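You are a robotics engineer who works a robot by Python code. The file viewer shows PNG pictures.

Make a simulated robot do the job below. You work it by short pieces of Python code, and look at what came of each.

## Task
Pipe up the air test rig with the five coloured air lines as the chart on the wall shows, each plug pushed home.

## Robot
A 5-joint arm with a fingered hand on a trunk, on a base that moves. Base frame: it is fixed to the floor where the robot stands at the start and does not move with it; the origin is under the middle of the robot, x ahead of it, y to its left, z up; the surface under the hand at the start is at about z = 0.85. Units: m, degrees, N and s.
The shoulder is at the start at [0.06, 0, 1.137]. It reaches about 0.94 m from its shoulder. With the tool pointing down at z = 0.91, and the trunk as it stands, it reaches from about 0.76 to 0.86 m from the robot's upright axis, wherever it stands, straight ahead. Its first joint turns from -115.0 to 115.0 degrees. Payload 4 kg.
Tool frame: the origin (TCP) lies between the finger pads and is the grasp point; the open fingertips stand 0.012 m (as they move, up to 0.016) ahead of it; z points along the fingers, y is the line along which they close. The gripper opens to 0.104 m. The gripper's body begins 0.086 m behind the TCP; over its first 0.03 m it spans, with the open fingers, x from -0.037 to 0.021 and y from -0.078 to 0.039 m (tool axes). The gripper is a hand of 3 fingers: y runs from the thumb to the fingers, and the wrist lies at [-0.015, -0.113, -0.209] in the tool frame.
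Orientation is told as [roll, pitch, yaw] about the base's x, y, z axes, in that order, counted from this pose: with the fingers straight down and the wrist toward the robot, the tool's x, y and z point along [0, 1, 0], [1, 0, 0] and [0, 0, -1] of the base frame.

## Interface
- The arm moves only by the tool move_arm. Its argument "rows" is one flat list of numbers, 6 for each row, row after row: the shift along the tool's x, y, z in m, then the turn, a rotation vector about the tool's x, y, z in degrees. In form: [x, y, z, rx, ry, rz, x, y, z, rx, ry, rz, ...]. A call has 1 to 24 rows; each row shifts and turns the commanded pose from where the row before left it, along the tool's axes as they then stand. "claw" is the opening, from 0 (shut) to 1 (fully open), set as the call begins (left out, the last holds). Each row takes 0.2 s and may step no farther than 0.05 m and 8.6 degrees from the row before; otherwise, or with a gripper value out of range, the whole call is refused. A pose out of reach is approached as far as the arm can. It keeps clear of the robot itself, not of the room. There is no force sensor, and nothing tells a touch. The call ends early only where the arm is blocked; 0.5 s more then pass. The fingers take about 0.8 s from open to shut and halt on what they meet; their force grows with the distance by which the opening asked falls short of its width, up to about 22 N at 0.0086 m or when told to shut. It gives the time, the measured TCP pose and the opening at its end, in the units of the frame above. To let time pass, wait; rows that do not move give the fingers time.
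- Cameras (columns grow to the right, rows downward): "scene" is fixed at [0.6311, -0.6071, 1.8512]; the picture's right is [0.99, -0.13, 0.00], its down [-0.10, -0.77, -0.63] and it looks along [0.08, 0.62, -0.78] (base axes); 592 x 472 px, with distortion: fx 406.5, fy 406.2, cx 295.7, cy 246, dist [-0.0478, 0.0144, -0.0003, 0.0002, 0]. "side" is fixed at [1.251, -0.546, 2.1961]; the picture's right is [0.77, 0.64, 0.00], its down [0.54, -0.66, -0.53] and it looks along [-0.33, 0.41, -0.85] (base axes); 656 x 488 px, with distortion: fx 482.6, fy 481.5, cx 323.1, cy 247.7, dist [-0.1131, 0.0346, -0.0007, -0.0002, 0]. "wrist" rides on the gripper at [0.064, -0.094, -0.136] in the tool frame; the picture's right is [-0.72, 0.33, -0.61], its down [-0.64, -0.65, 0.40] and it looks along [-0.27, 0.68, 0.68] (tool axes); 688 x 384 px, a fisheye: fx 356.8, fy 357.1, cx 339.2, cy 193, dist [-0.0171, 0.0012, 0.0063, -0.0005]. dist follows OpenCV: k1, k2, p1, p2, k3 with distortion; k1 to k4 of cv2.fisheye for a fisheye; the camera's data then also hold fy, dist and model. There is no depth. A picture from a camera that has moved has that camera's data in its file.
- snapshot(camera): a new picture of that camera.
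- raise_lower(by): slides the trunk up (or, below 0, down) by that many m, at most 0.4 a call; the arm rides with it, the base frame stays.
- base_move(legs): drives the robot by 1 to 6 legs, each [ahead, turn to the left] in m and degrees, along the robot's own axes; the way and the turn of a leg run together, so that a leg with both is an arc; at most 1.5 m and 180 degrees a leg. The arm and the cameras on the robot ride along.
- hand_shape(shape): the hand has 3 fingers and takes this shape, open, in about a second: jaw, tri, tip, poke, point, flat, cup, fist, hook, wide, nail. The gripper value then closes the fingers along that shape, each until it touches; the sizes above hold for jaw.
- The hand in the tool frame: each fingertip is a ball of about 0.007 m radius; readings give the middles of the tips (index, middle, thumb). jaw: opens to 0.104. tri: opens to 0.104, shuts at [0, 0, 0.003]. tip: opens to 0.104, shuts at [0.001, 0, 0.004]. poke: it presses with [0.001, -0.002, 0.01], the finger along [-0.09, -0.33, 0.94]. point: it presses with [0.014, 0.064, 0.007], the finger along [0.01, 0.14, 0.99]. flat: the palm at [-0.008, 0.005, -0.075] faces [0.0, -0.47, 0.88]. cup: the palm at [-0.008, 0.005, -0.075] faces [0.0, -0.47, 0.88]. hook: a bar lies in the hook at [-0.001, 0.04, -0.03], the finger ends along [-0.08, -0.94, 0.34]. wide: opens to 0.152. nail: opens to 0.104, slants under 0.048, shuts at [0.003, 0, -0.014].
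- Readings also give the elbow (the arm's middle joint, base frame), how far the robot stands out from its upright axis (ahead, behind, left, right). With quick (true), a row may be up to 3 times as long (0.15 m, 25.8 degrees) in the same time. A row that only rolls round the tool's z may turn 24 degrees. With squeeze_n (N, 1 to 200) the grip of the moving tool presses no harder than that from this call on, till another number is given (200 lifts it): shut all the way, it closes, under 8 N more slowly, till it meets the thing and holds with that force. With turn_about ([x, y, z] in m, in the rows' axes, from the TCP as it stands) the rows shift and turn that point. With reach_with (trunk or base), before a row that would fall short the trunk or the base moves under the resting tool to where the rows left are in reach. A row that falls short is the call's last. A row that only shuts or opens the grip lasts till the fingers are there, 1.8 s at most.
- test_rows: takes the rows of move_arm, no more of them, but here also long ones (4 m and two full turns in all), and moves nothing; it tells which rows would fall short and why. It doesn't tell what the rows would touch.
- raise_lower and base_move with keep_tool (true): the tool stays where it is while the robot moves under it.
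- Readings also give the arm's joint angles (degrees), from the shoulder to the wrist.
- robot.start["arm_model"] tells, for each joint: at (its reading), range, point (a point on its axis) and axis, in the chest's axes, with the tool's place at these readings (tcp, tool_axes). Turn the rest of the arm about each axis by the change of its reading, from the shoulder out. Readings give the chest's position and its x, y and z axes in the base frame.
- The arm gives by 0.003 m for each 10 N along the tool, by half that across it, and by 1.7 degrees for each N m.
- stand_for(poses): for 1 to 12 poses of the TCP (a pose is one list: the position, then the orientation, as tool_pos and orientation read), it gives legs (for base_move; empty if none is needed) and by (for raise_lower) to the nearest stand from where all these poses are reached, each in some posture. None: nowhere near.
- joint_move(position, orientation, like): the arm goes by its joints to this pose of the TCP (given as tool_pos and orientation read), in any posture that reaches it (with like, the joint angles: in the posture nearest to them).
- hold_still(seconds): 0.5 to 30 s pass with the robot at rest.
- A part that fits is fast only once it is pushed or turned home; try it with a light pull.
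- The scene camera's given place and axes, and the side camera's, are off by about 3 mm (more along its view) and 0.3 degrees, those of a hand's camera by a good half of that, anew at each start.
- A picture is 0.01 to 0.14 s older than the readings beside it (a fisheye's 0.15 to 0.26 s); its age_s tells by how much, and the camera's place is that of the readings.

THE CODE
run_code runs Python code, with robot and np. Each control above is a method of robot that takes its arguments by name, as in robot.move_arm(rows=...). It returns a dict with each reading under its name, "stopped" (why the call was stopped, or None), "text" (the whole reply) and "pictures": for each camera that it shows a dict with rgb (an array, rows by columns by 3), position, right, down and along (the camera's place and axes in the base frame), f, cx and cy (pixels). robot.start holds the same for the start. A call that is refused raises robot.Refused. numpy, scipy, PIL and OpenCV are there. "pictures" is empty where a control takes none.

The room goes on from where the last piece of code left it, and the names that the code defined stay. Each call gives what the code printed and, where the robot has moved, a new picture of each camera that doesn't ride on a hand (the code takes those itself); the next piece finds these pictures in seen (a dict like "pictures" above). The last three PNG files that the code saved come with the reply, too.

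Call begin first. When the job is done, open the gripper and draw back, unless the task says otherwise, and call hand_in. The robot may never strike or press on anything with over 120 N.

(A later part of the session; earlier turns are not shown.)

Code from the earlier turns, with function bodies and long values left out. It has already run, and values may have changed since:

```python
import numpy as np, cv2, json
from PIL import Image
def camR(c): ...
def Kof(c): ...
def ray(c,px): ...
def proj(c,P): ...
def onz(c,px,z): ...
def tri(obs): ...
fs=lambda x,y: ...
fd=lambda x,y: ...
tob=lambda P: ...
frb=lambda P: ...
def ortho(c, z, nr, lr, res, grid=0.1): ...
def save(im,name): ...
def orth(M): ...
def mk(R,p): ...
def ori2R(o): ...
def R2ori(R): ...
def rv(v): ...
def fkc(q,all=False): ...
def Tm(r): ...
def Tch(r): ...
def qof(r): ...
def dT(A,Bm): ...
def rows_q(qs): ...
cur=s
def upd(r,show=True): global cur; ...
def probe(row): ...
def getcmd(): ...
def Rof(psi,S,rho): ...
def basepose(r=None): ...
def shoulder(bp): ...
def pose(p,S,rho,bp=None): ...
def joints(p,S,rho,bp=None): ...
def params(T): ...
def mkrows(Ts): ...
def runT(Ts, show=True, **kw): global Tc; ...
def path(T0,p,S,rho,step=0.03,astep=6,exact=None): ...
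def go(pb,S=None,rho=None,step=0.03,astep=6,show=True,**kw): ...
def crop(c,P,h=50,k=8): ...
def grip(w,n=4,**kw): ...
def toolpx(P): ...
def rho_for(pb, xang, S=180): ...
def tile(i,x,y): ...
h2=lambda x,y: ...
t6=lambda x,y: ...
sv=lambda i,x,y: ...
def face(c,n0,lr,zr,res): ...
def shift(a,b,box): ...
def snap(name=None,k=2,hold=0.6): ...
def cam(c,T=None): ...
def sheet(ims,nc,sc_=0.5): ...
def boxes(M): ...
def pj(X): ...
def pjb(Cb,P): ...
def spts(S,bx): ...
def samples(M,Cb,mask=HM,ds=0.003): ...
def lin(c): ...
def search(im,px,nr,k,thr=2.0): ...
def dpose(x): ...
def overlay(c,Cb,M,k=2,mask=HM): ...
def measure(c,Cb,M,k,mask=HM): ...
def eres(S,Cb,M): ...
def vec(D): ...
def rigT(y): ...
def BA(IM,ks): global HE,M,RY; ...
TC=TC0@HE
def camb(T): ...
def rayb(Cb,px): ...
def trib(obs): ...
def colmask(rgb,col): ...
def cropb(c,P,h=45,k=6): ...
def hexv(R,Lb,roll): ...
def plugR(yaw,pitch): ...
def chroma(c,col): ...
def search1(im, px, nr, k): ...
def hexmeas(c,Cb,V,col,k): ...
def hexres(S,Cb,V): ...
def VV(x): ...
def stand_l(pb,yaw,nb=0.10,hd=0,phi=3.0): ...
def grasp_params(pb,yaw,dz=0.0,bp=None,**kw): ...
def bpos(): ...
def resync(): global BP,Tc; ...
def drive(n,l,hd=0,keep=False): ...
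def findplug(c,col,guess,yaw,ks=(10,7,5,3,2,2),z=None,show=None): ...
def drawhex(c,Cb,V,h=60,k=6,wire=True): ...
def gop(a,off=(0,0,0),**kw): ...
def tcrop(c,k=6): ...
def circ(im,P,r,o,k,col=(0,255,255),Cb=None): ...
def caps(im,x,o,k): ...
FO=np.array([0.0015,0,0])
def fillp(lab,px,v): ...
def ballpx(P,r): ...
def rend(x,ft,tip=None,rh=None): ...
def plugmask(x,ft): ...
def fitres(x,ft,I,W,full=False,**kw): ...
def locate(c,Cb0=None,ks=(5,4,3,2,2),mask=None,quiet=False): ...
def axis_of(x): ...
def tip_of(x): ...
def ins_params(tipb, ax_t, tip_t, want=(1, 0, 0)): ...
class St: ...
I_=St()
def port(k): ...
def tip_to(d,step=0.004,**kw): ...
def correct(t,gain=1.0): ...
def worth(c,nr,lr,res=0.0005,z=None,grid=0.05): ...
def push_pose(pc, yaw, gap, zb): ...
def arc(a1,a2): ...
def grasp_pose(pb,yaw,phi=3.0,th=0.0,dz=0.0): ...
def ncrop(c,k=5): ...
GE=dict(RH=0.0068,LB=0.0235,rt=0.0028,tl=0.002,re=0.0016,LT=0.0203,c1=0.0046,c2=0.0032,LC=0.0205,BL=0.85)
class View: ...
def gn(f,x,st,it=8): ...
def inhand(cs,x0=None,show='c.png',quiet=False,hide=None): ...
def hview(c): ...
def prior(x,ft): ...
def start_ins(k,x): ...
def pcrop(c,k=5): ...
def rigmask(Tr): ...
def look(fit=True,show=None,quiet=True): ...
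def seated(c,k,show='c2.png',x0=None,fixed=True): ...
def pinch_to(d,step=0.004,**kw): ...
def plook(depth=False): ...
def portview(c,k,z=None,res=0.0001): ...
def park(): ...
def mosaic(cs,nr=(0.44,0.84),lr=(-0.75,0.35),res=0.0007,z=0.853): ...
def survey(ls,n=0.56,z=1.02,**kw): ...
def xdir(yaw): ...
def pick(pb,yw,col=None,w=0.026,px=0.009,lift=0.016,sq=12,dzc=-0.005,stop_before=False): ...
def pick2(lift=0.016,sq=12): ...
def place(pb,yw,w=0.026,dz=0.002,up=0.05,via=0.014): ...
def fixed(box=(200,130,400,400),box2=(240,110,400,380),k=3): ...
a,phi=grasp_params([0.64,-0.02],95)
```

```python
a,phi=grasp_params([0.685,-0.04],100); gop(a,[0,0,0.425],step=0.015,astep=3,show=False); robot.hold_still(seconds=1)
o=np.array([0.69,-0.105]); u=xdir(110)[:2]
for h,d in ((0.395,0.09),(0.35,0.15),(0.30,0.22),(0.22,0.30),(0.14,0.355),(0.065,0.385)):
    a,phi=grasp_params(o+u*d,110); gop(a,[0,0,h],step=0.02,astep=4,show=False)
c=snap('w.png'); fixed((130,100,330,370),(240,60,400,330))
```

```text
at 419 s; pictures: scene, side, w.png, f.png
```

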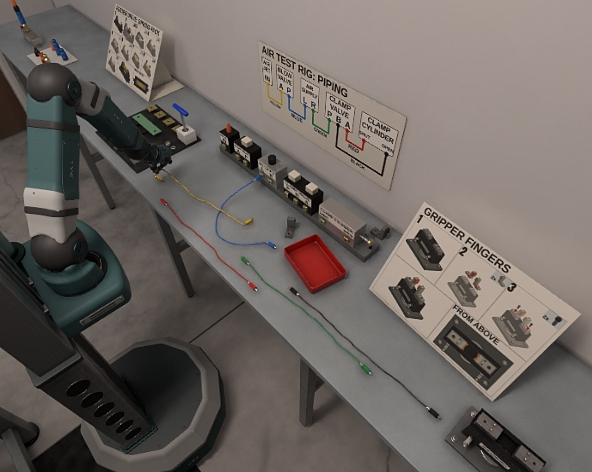

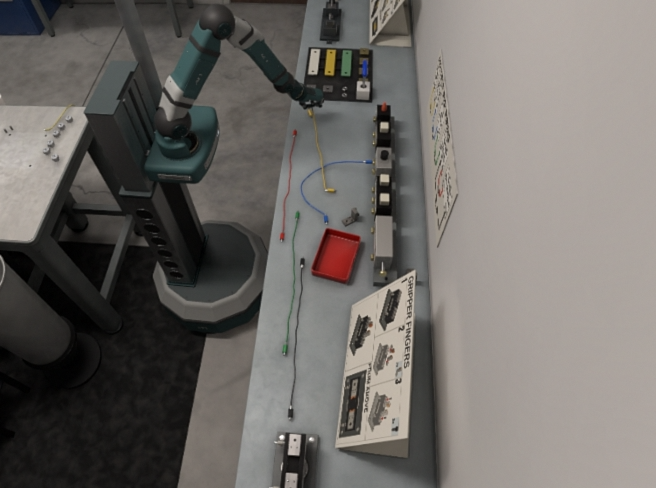

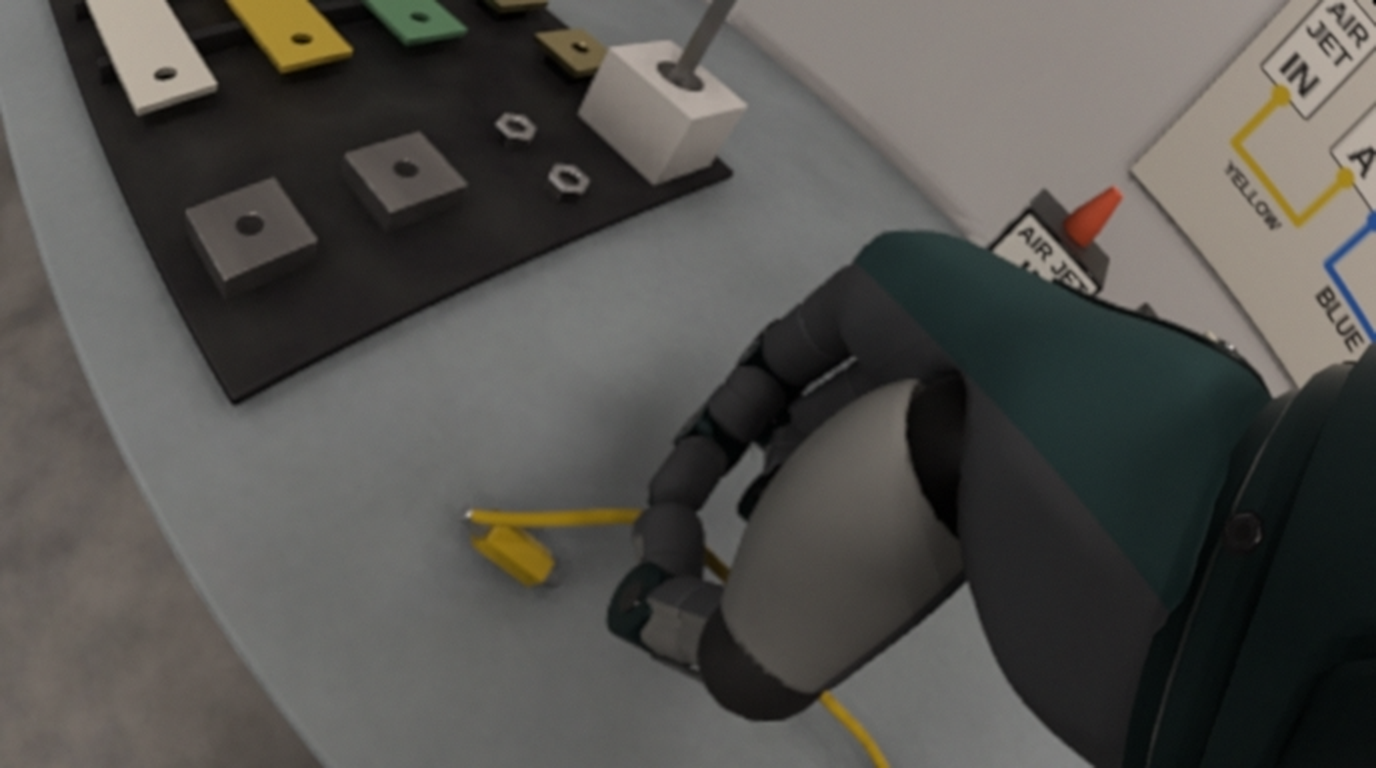

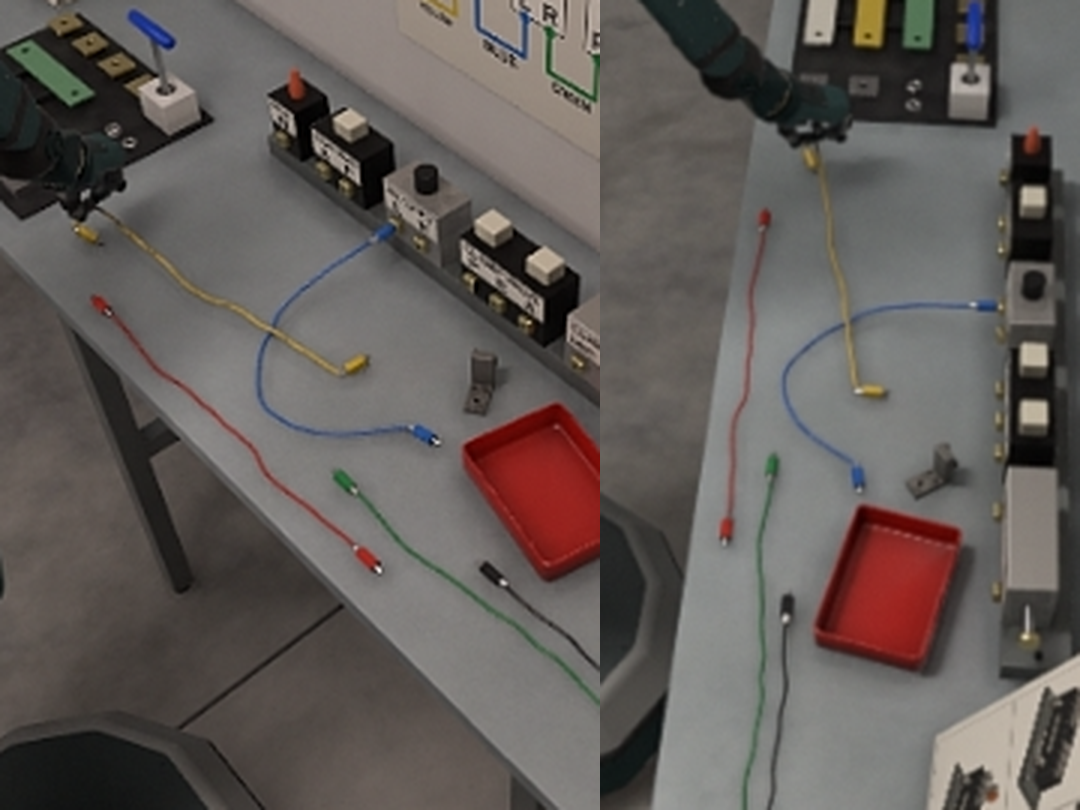

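```python
ims=[]
for h,d in ((0.10,0.39),(0.083,0.385),(0.07,0.365),(0.05,0.345),(0.03,0.33)):
    a,phi=grasp_params(o+u*d,110); gop(a,[0,0,h],step=0.008,astep=4,show=False); ims.append(snap()['rgb'][170:350,180:400])
save(sheet(ims,3,2.2),'c.png')
```

```text
at 434 s; pictures: scene, side, c.png
```

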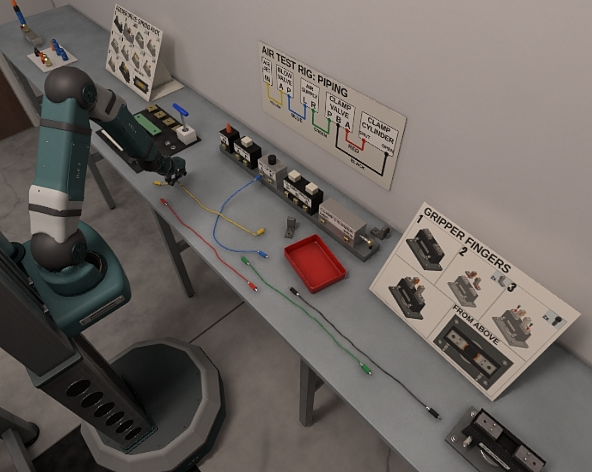

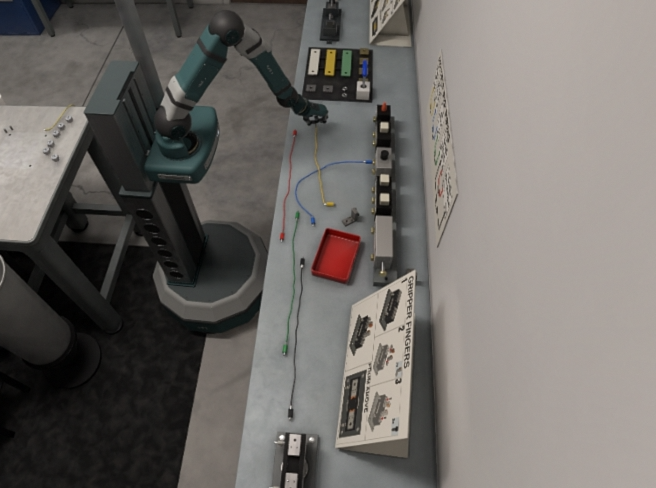

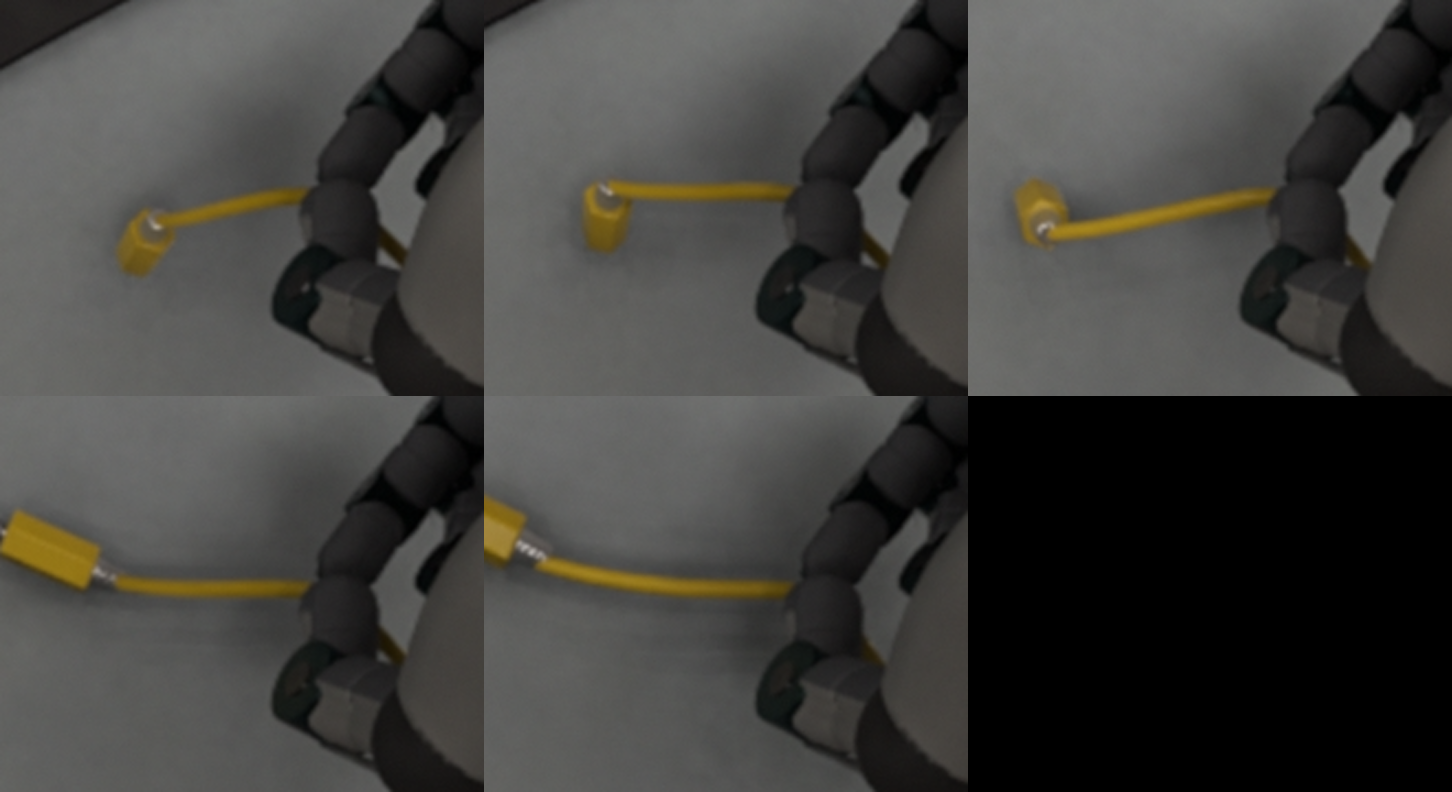

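```python
a,phi=grasp_params(o+u*0.32,110); gop(a,[0,0,0.004],step=0.008,show=False); grip(0.018); gop(a,[0,0,0.06],step=0.015,show=False)
cs=survey([0.26,0.12,-0.02,-0.16],n=0.54,lr=(-0.35,0.40),res=0.0005)
```

```text
open 0.0187 [[0.0025, 0.0164, -0.0148], [-0.0092, -0.0038, -0.047], [0.0023, -0.0169, -0.0146]]
at 454 s; pictures: scene, side, m.png
```

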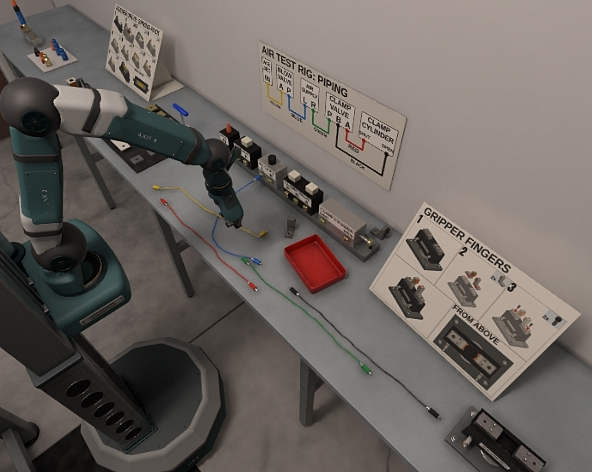

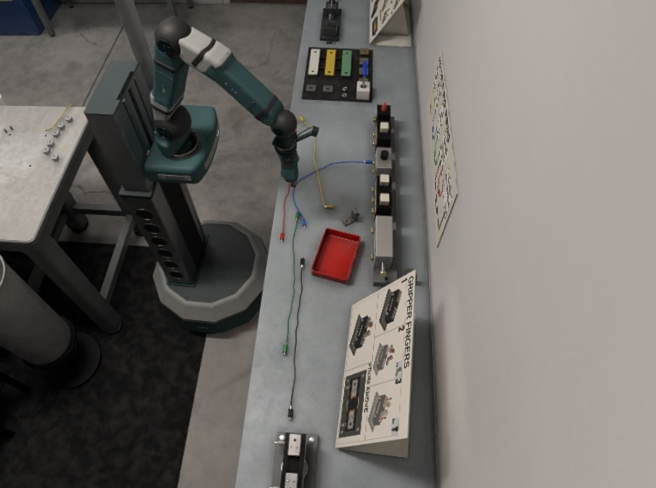

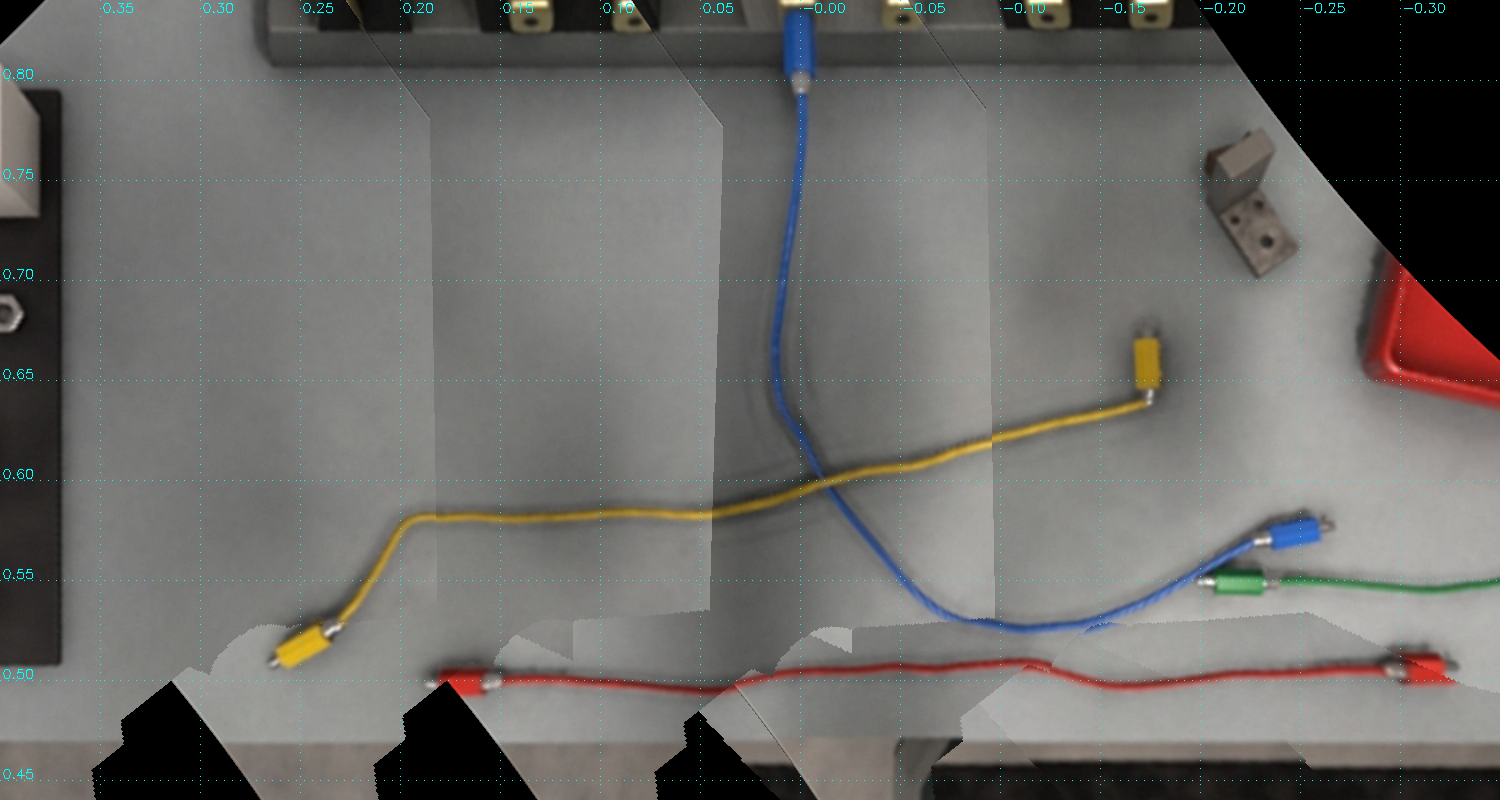

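```python
pb,yw=findplug(cs[0],'yellow',[0.517,0.249],122)
pick(pb,yw,'yellow')
```

```text
plug yellow [0.5195 0.2477] 119.5 res 0.22 48
phi 6.8 joints (array([-39.6508,  38.8267, 125.2402, -21.5917,  11.136 ]), np.float64(0.38525633740803983))
plug yellow [0.5214 0.2489] 119.7 res 0.09 88
phi 6.5
off [-0.0014  0.0012 -0.0002]
ball z [0.8569 0.8594]
open 0.0103 [[0.0031, 0.0094, -0.0133], [-0.0088, -0.0047, -0.0523], [0.0026, -0.0145, -0.0161]]
open 0.0079 [[0.0034, 0.0093, -0.0147], [-0.0088, -0.0033, -0.0573], [0.0025, -0.0129, -0.016]]
at 471 s; pictures: scene, side, c2.png, c.png
```

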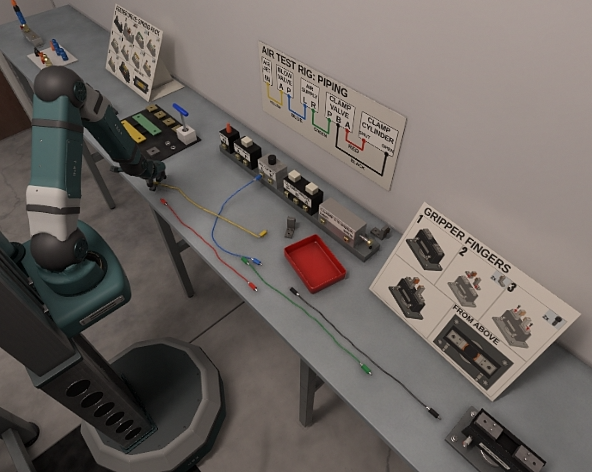

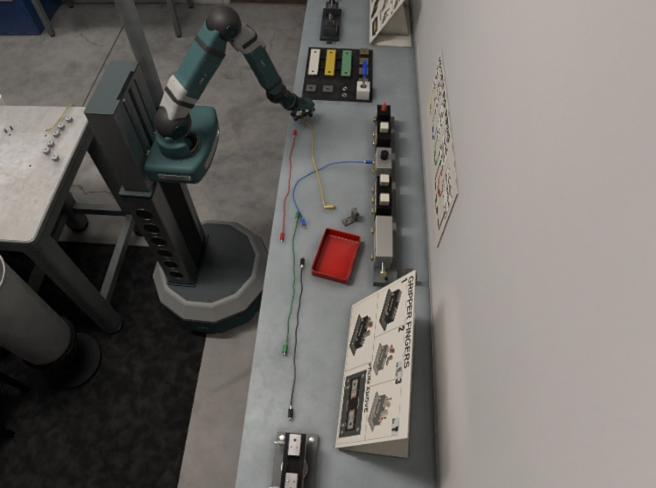

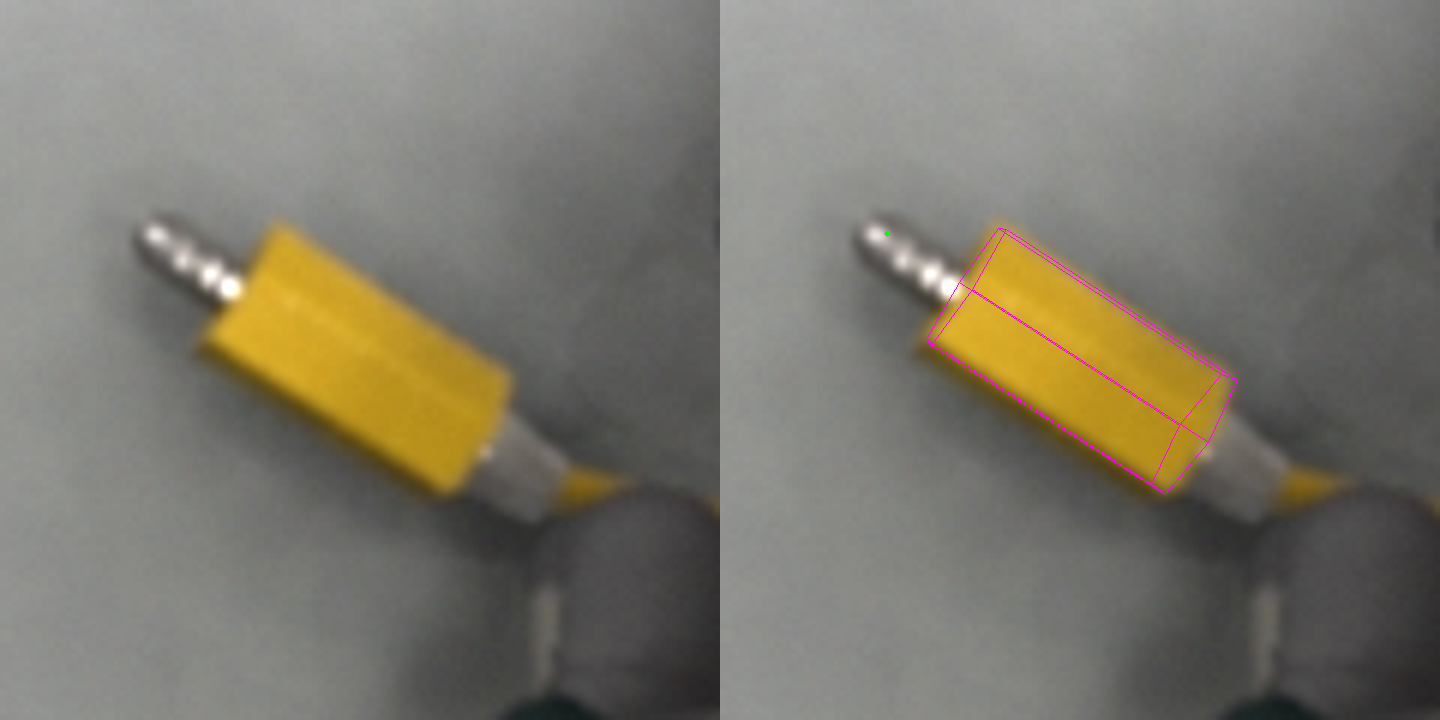

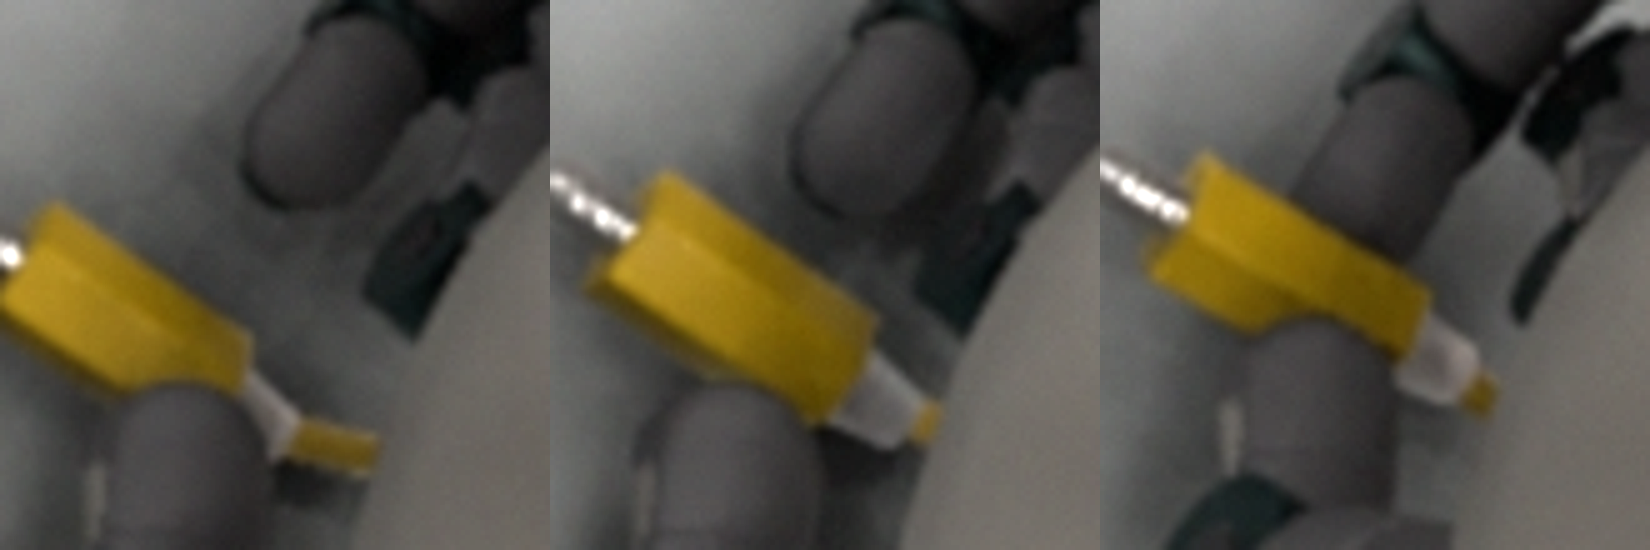

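```python
def hview(c):
    cs=c if isinstance(c,list) else [c]; ft=cs[-1]['ft']+FO
    v=View(cs,TC,np.array([0.0105,-0.001,-0.012]),104); v.ft=ft
    v.back=[np.vstack([v.ball(ft[0]+[0.001,0,0.0005],0.0072),v.ball(ft[0]+[0.001,0.009,-0.006],0.007)])]
    v.front=[np.vstack([v.ball(ft[2]+[0.0005,0,0],0.0085),v.ball(ft[2]+[0,-0.014,-0.006],0.0088)]),np.array([(396,220),(378,242),(367,262),(357,298),(353,330),(430,330),(430,220)],float),np.array([(372,235),(371,258),(390,258),(390,220)],float)]
    return v
def prior(x,ft):
    ax=axis_of(x); m=(ft[0]+ft[2])/2; P=x[:3]+ax*((m[0]-x[0])/ax[0])
    return np.array([(P[1]-m[1]-0.0002)/0.0004,(P[2]-m[2]-0.002)/0.004,x[3]/0.15,(x[4]+0.05)/0.2])
def inhand(cs,x0=None,show='c.png',quiet=False,hide=None):
    v=hview(cs); m=(v.ft[0]+v.ft[2])/2; sols=[]
    if hide is not None: v.front=v.front+hide
    if x0 is None:
        cand=[np.array([m[0]+dx,m[1],m[2]+dz,ya,-0.1,0.3]) for dx in (-0.003,0.0,0.003,0.006,0.009) for dz in (-0.003,0,0.003,0.006) for ya in (-0.2,-0.07,0.07,0.2)]
        v.setmask(np.array([m[0]+0.003,m[1],m[2]+0.002,0,-0.1,0]),GE,21); cc=[np.sum(v.res(x,GE)**2) for x in cand]; b=cand[int(np.argmin(cc))]
        starts=[np.r_[b[:5],ro] for ro in (0,np.pi/9,2*np.pi/9)]
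    else: starts=[x0]
    for x in starts:
        for it in range(2):
            v.setmask(x,GE); x,cost,H=gn(lambda y:np.r_[v.res(y,GE)*0.15,prior(y,v.ft)],x,np.array([2e-4]*3+[.012,.012,.04]),6)
        sols.append((cost/v.M.sum()/0.15**2,x))
    cost,x=min(sols,key=lambda a:a[0])
    if not quiet: print('in hand c',(x[:3]*1e3).round(1),'ang',np.degrees(x[3:]).round(1),'tip',(tip_of(x)*1e3).round(1),'cost',[round(float(a[0]),2) for a in sols],'prior',prior(x,v.ft).round(1))
    if show: v.setmask(x,GE); save(v.show(x,GE,7),show)
    return x
ims=[]
p=[0.60,0.25,0.89]; go(p,160,rho_for(p,70,160),step=0.015,astep=4,show=False); ims.append(snap()); print(cur['opening'],cur['fingertips'])
p=[0.71,0.22,0.897]; go(p,174,rho_for(p,0,174),step=0.015,astep=4,show=False)
for i in range(2): ims.append(snap('w.png',hold=1.0)); print(cur['opening'],cur['fingertips'])
xh=inhand(ims[-1])
```

```text
0.0071 [[0.0037, 0.0089, -0.0142], [-0.0088, -0.0033, -0.0573], [0.0034, -0.0125, -0.015]]
0.0065 [[0.0037, 0.0089, -0.0142], [-0.0088, -0.0033, -0.0573], [0.0039, -0.0139, -0.0144]]
0.0065 [[0.0037, 0.0089, -0.0142], [-0.0088, -0.0033, -0.0573], [0.0039, -0.0139, -0.0144]]
in hand c [ 11.2  -1.9 -11.6] ang [ 1.2 -7.  -9.8] tip [31.2 -1.5 -9.2] cost [2.18, 2.14, 2.17] prior [ 0.6 -0.   0.1 -0.4]
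at 483 s; pictures: scene, side, w.png, c.png
```

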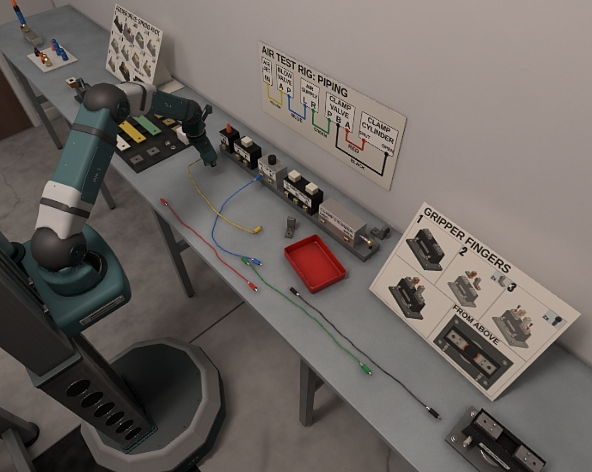

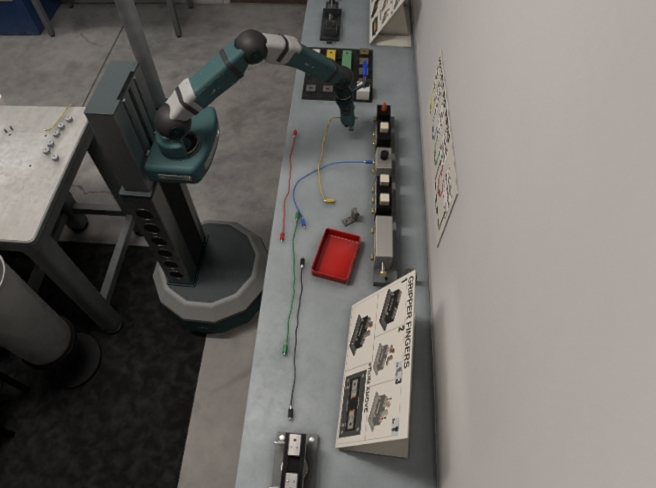

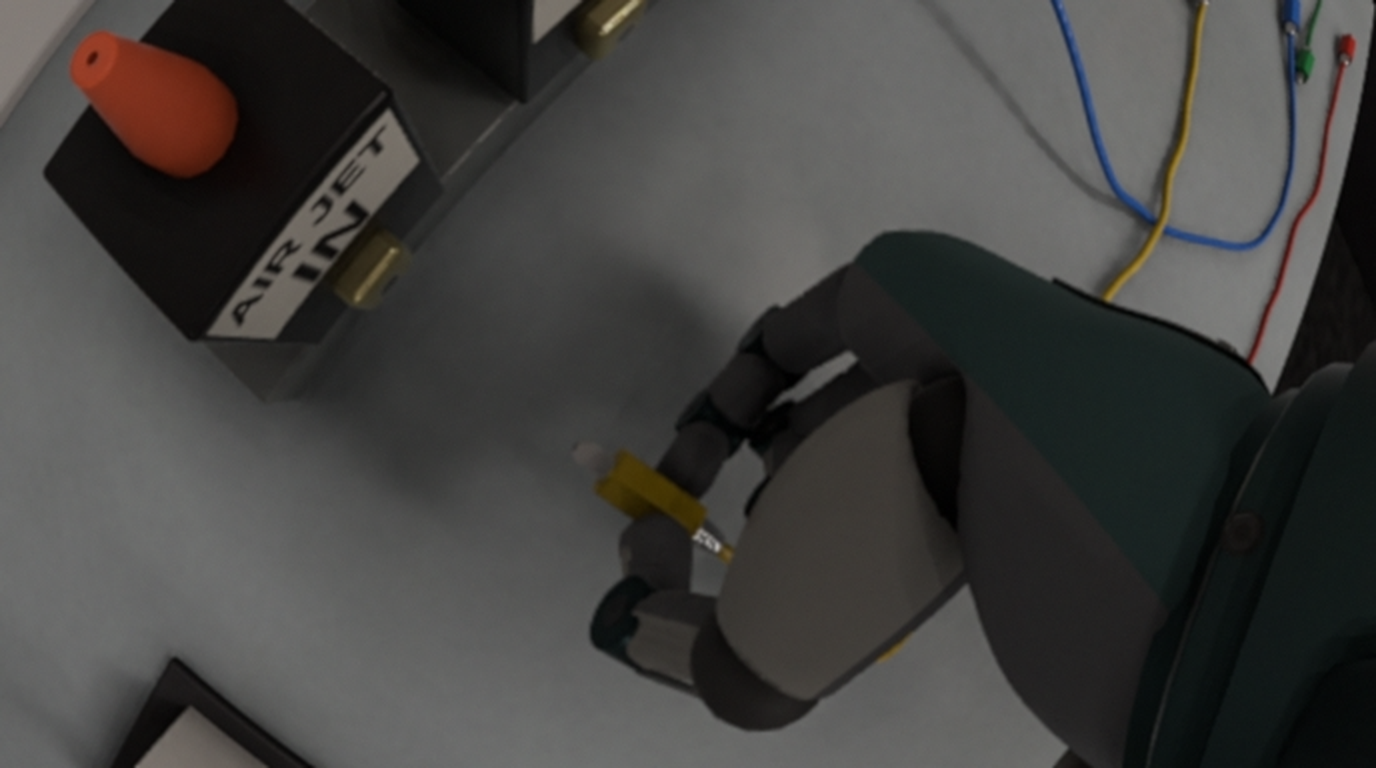

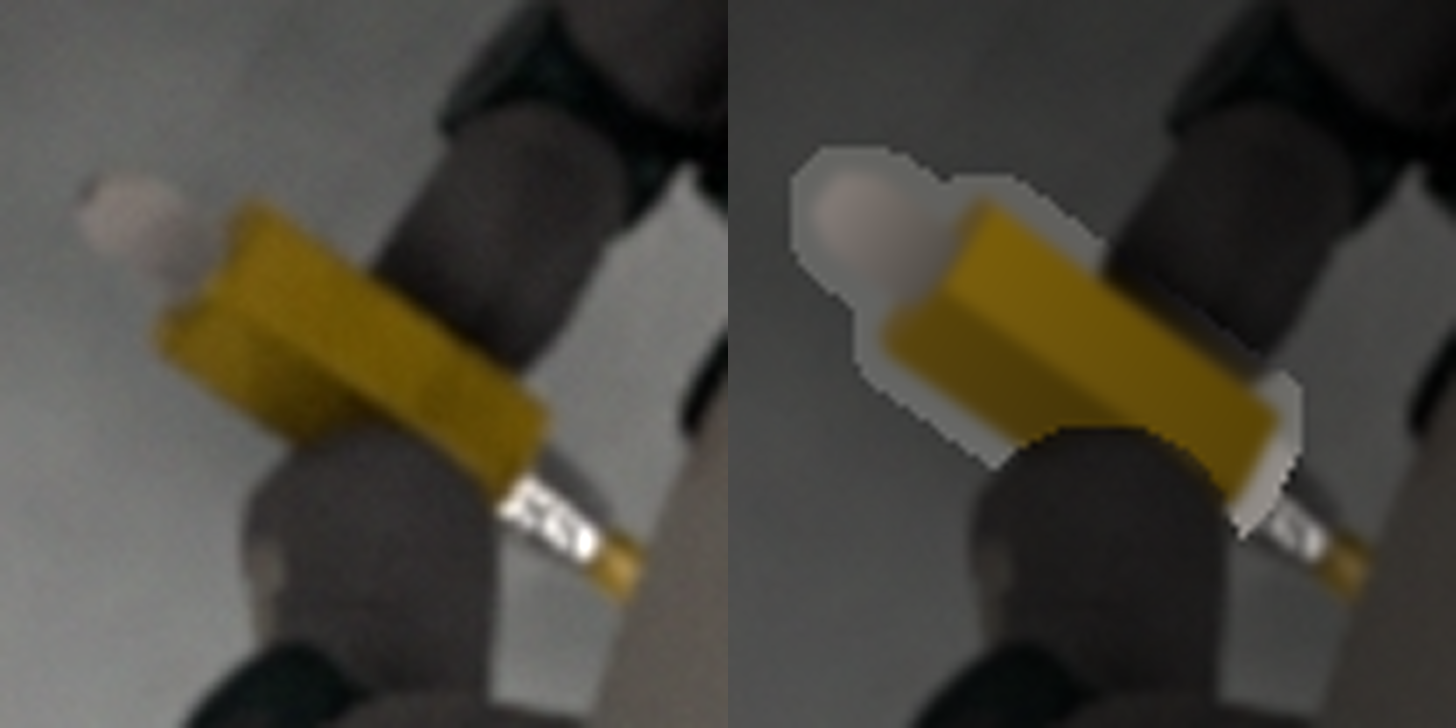

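```python
def retip():
    I_.tip=tip_of(I_.x)
def approach(k,x,dz=0.0008):
    start_ins(k,x); I_.dz=dz; I_.off[2]=dz
    tip_to(-0.036,0.008); tip_to(-0.025); t=look(quiet=False); old=I_.tip.copy()
    c=I_.pics[-1]; tr=c['Tr'][:3,:3]@I_.tip+c['Tr'][:3,3]-port(k); correct(tr); I_.ax=axis_of(I_.x); retip()
    tip_to(-0.014); t=look(); correct(t,0.7)
    for i in range(4):
        tip_to(-0.005); t=look(show='c2.png')
        if abs(t[1])<0.0009 and abs(t[2]-I_.dz)<0.001: correct(t*[0,1,1]+[I_.d,0,0],0.6); return True
        correct(t,0.8); tip_to(-0.015)
    return False
def pshow(): save(sheet([pcrop(c,4) for c in I_.pics[-8:]],4,1.0),'c.png')
def pcrop(c,k=5): return np.clip(np.array(Image.fromarray(c['rgb']).crop((255,180,375,300)).resize((120*k,120*k),Image.BICUBIC))*1.7,0,255).astype(np.uint8)
ok=approach('IN',xh); print(ok)
if ok:
    tip_to(0.001,0.003); look(); tip_to(0.004,0.002); look()
pshow()
```

```text
loc n 108 med 0.23 vs reading [ 0.4579  1.1695 -1.2284] [ 0.07 -0.06 -0.01]
in hand c [ 11.3  -2.1 -11.8] ang [ 0.1 -6.  -9.4] tip [31.3 -2.1 -9.7] cost [2.23] prior [ 0.4 -0.   0.  -0.3]
cmd d -25.0 tip-port [-24.4   0.6   2.4] rigid [-24.5   0.5   1.6] yaw,pitch [-0.1  0.8] in hand [31.3 -2.1 -9.7] open 0.0065 ft [  3.7   8.9 -14.2   3.9 -13.9 -14.4]
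cmd d -14.0 tip-port [-15.2   1.8   0.5] rigid [-15.    1.8   1.3] yaw,pitch [ 0.1 -2.2] in hand [31.1 -1.6 -9. ] open 0.0065 ft [  3.7   8.9 -14.2   3.9 -13.9 -14.4]
cmd d -5.0 tip-port [-6.  -0.6  0.2] rigid [-5.3 -1.1  0.7] yaw,pitch [ 1.1 -0.4] in hand [30.6 -2.2 -9. ] open 0.0067 ft [  3.7   8.9 -14.2   2.9 -13.5 -15.6]
True
cmd d 1.0 tip-port [-0.3 -0.6  0.3] rigid [0.8 0.4 1.5] yaw,pitch [-2.4 -2.2] in hand [30.2 -0.6 -9.5] open 0.0062 ft [  3.7   8.9 -14.2   2.9 -13.5 -15.6]
cmd d 4.0 tip-port [ 2.1 -0.5  0.9] rigid [3.6 0.  0.9] yaw,pitch [-0.8 -0. ] in hand [ 29.9  -1.7 -10.1] open 0.0062 ft [  3.7   8.9 -14.2   2.9 -13.5 -15.6]
at 492 s; pictures: scene, side, c2.png, c.png
```

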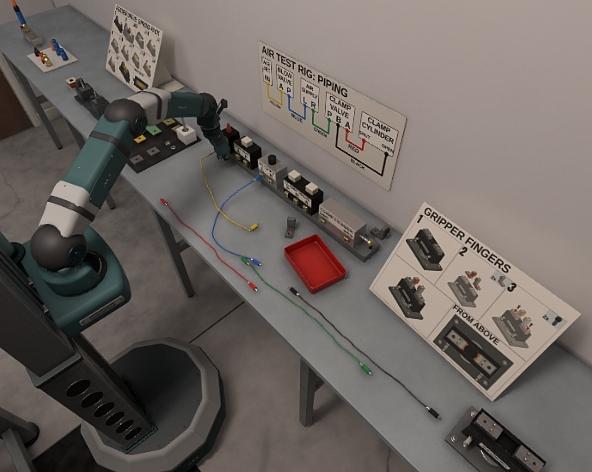

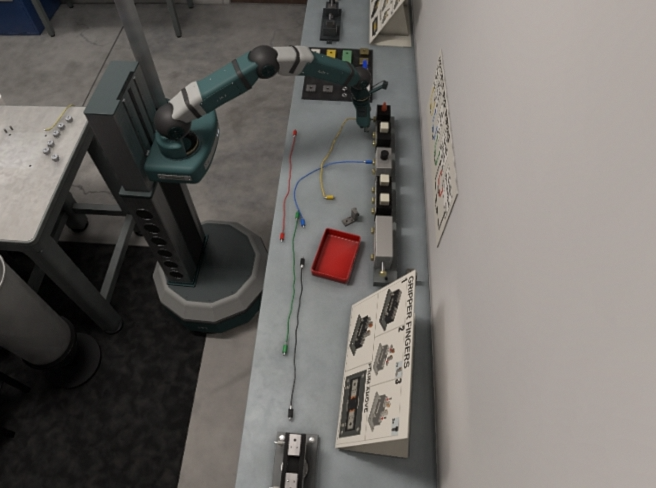

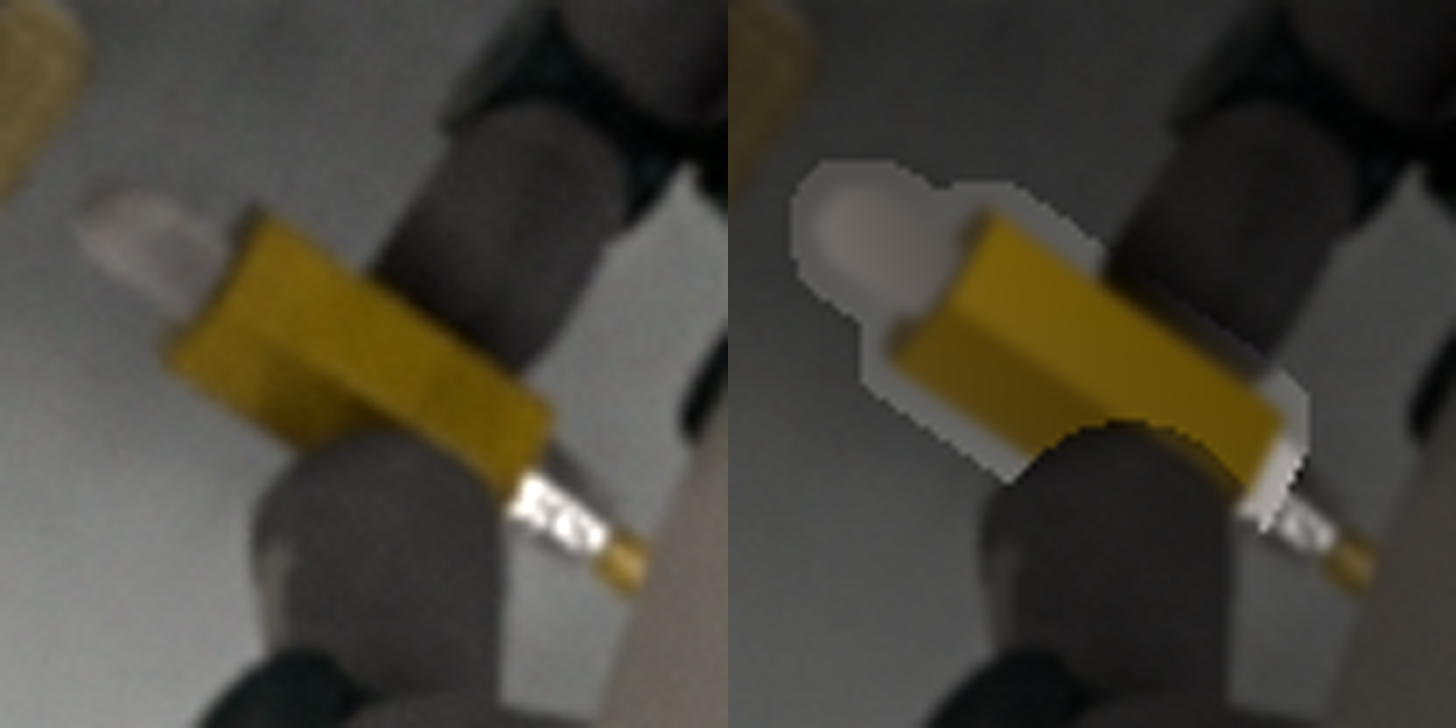

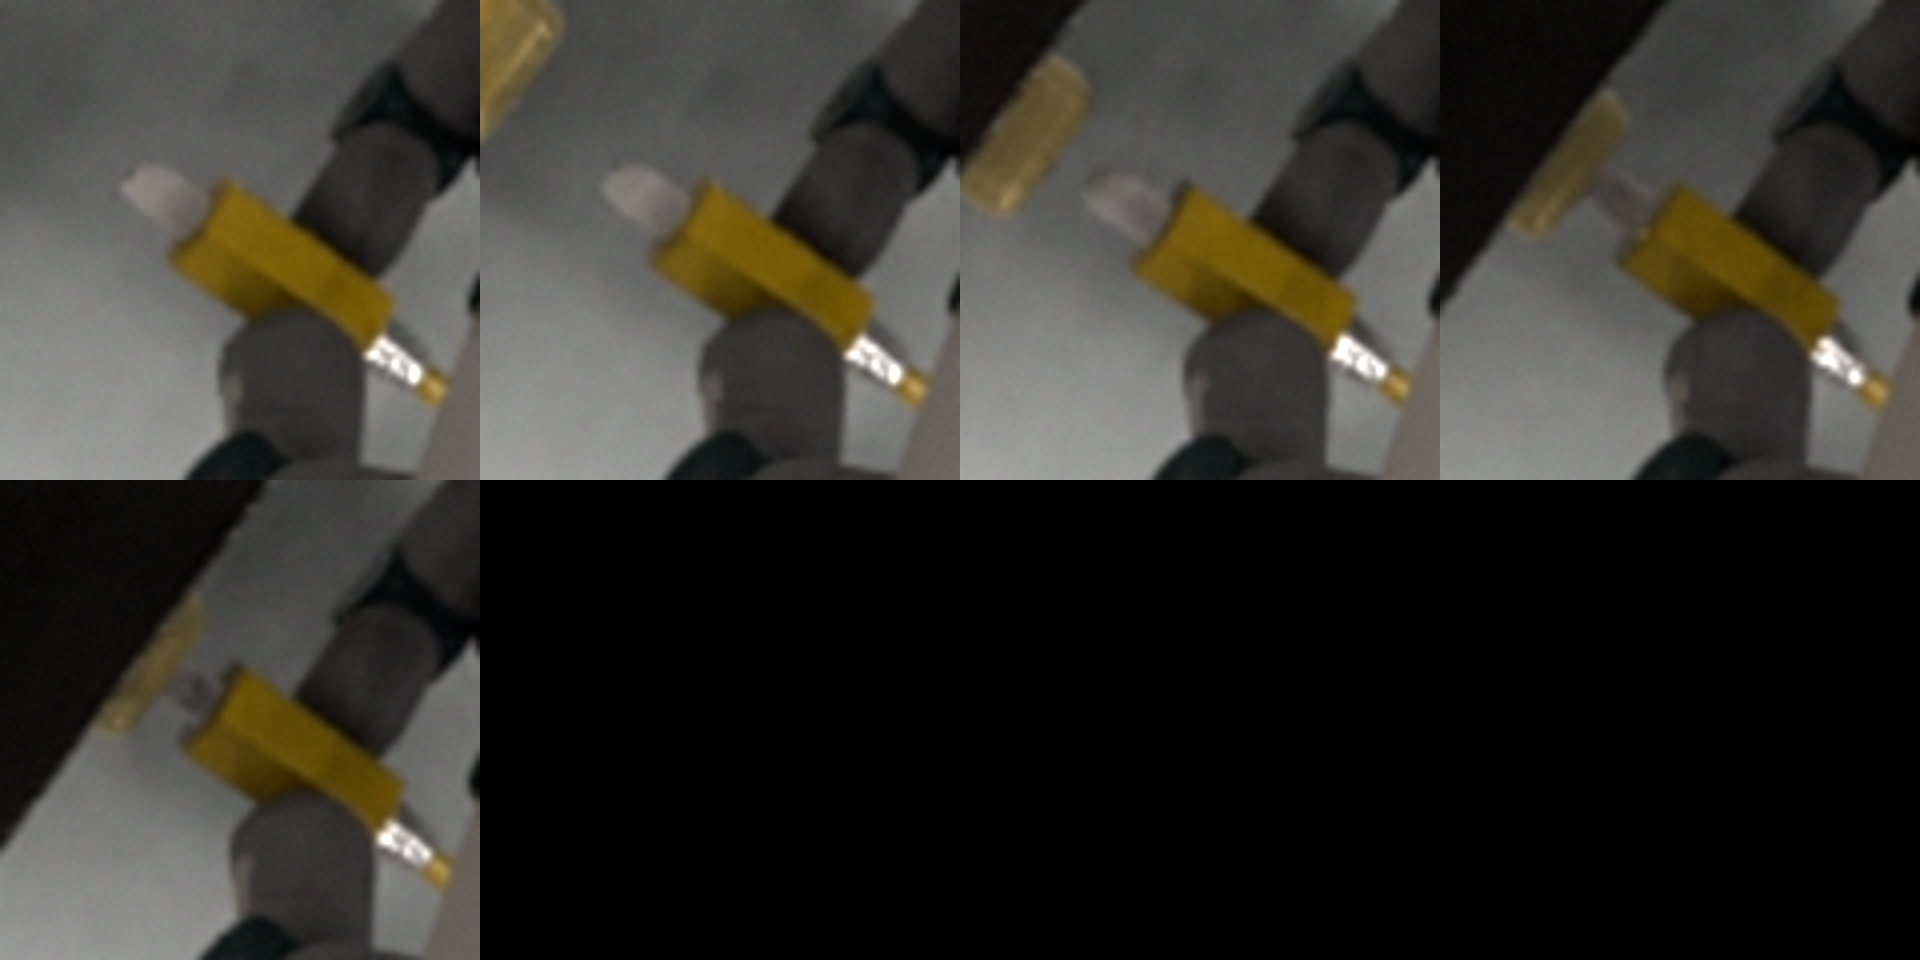

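```python
def drive_in(ds=(0.007,0.010,0.013,0.016,0.019),goal=0.0068):
    t0=tip_of(I_.x)
    for i,d in enumerate(ds):
        tip_to(d,0.002,**(dict(claw=0.0,squeeze_n=20) if i==0 else {})); t=look(); ax=I_.pics[-1]['Tr'][:3,:3]@axis_of(I_.x)
        if t[0]>goal or I_.x[0]<0.0005 or np.degrees(np.arccos(ax[0]))>11: break
    return t
I_.pics=[]; t=drive_in(); pshow()
```

```text
cmd d 7.0 tip-port [ 3.1 -0.6  0.5] rigid [ 5.5 -1.   0.5] yaw,pitch [2.  1.6] in hand [28.9 -2.3 -9.6] open 0.0059 ft [  3.7   8.9 -14.2   1.9 -11.8 -16.2]
cmd d 10.0 tip-port [ 3.6 -0.4  1. ] rigid [ 6.7 -0.8  0.5] yaw,pitch [2.2 2.4] in hand [ 28.2  -2.7 -10.1] open 0.0059 ft [  4.9   8.7 -13.    1.9 -11.8 -16.2]
cmd d 13.0 tip-port [ 4.5 -0.7  2.8] rigid [ 8.6 -1.   0.5] yaw,pitch [2.  5.6] in hand [ 27.4  -3.8 -11.7] open 0.0059 ft [  4.9   8.7 -13.    0.4 -12.7 -15.6]
cmd d 16.0 tip-port [ 8.2 -0.5 -0.1] rigid [13.5 -0.7  1.6] yaw,pitch [ 1.  -4.3] in hand [26.  -1.1 -8.8] open 0.0057 ft [  4.    8.6 -12.8   0.  -12.4 -16.1]
at 497 s; pictures: scene, side, c.png
```

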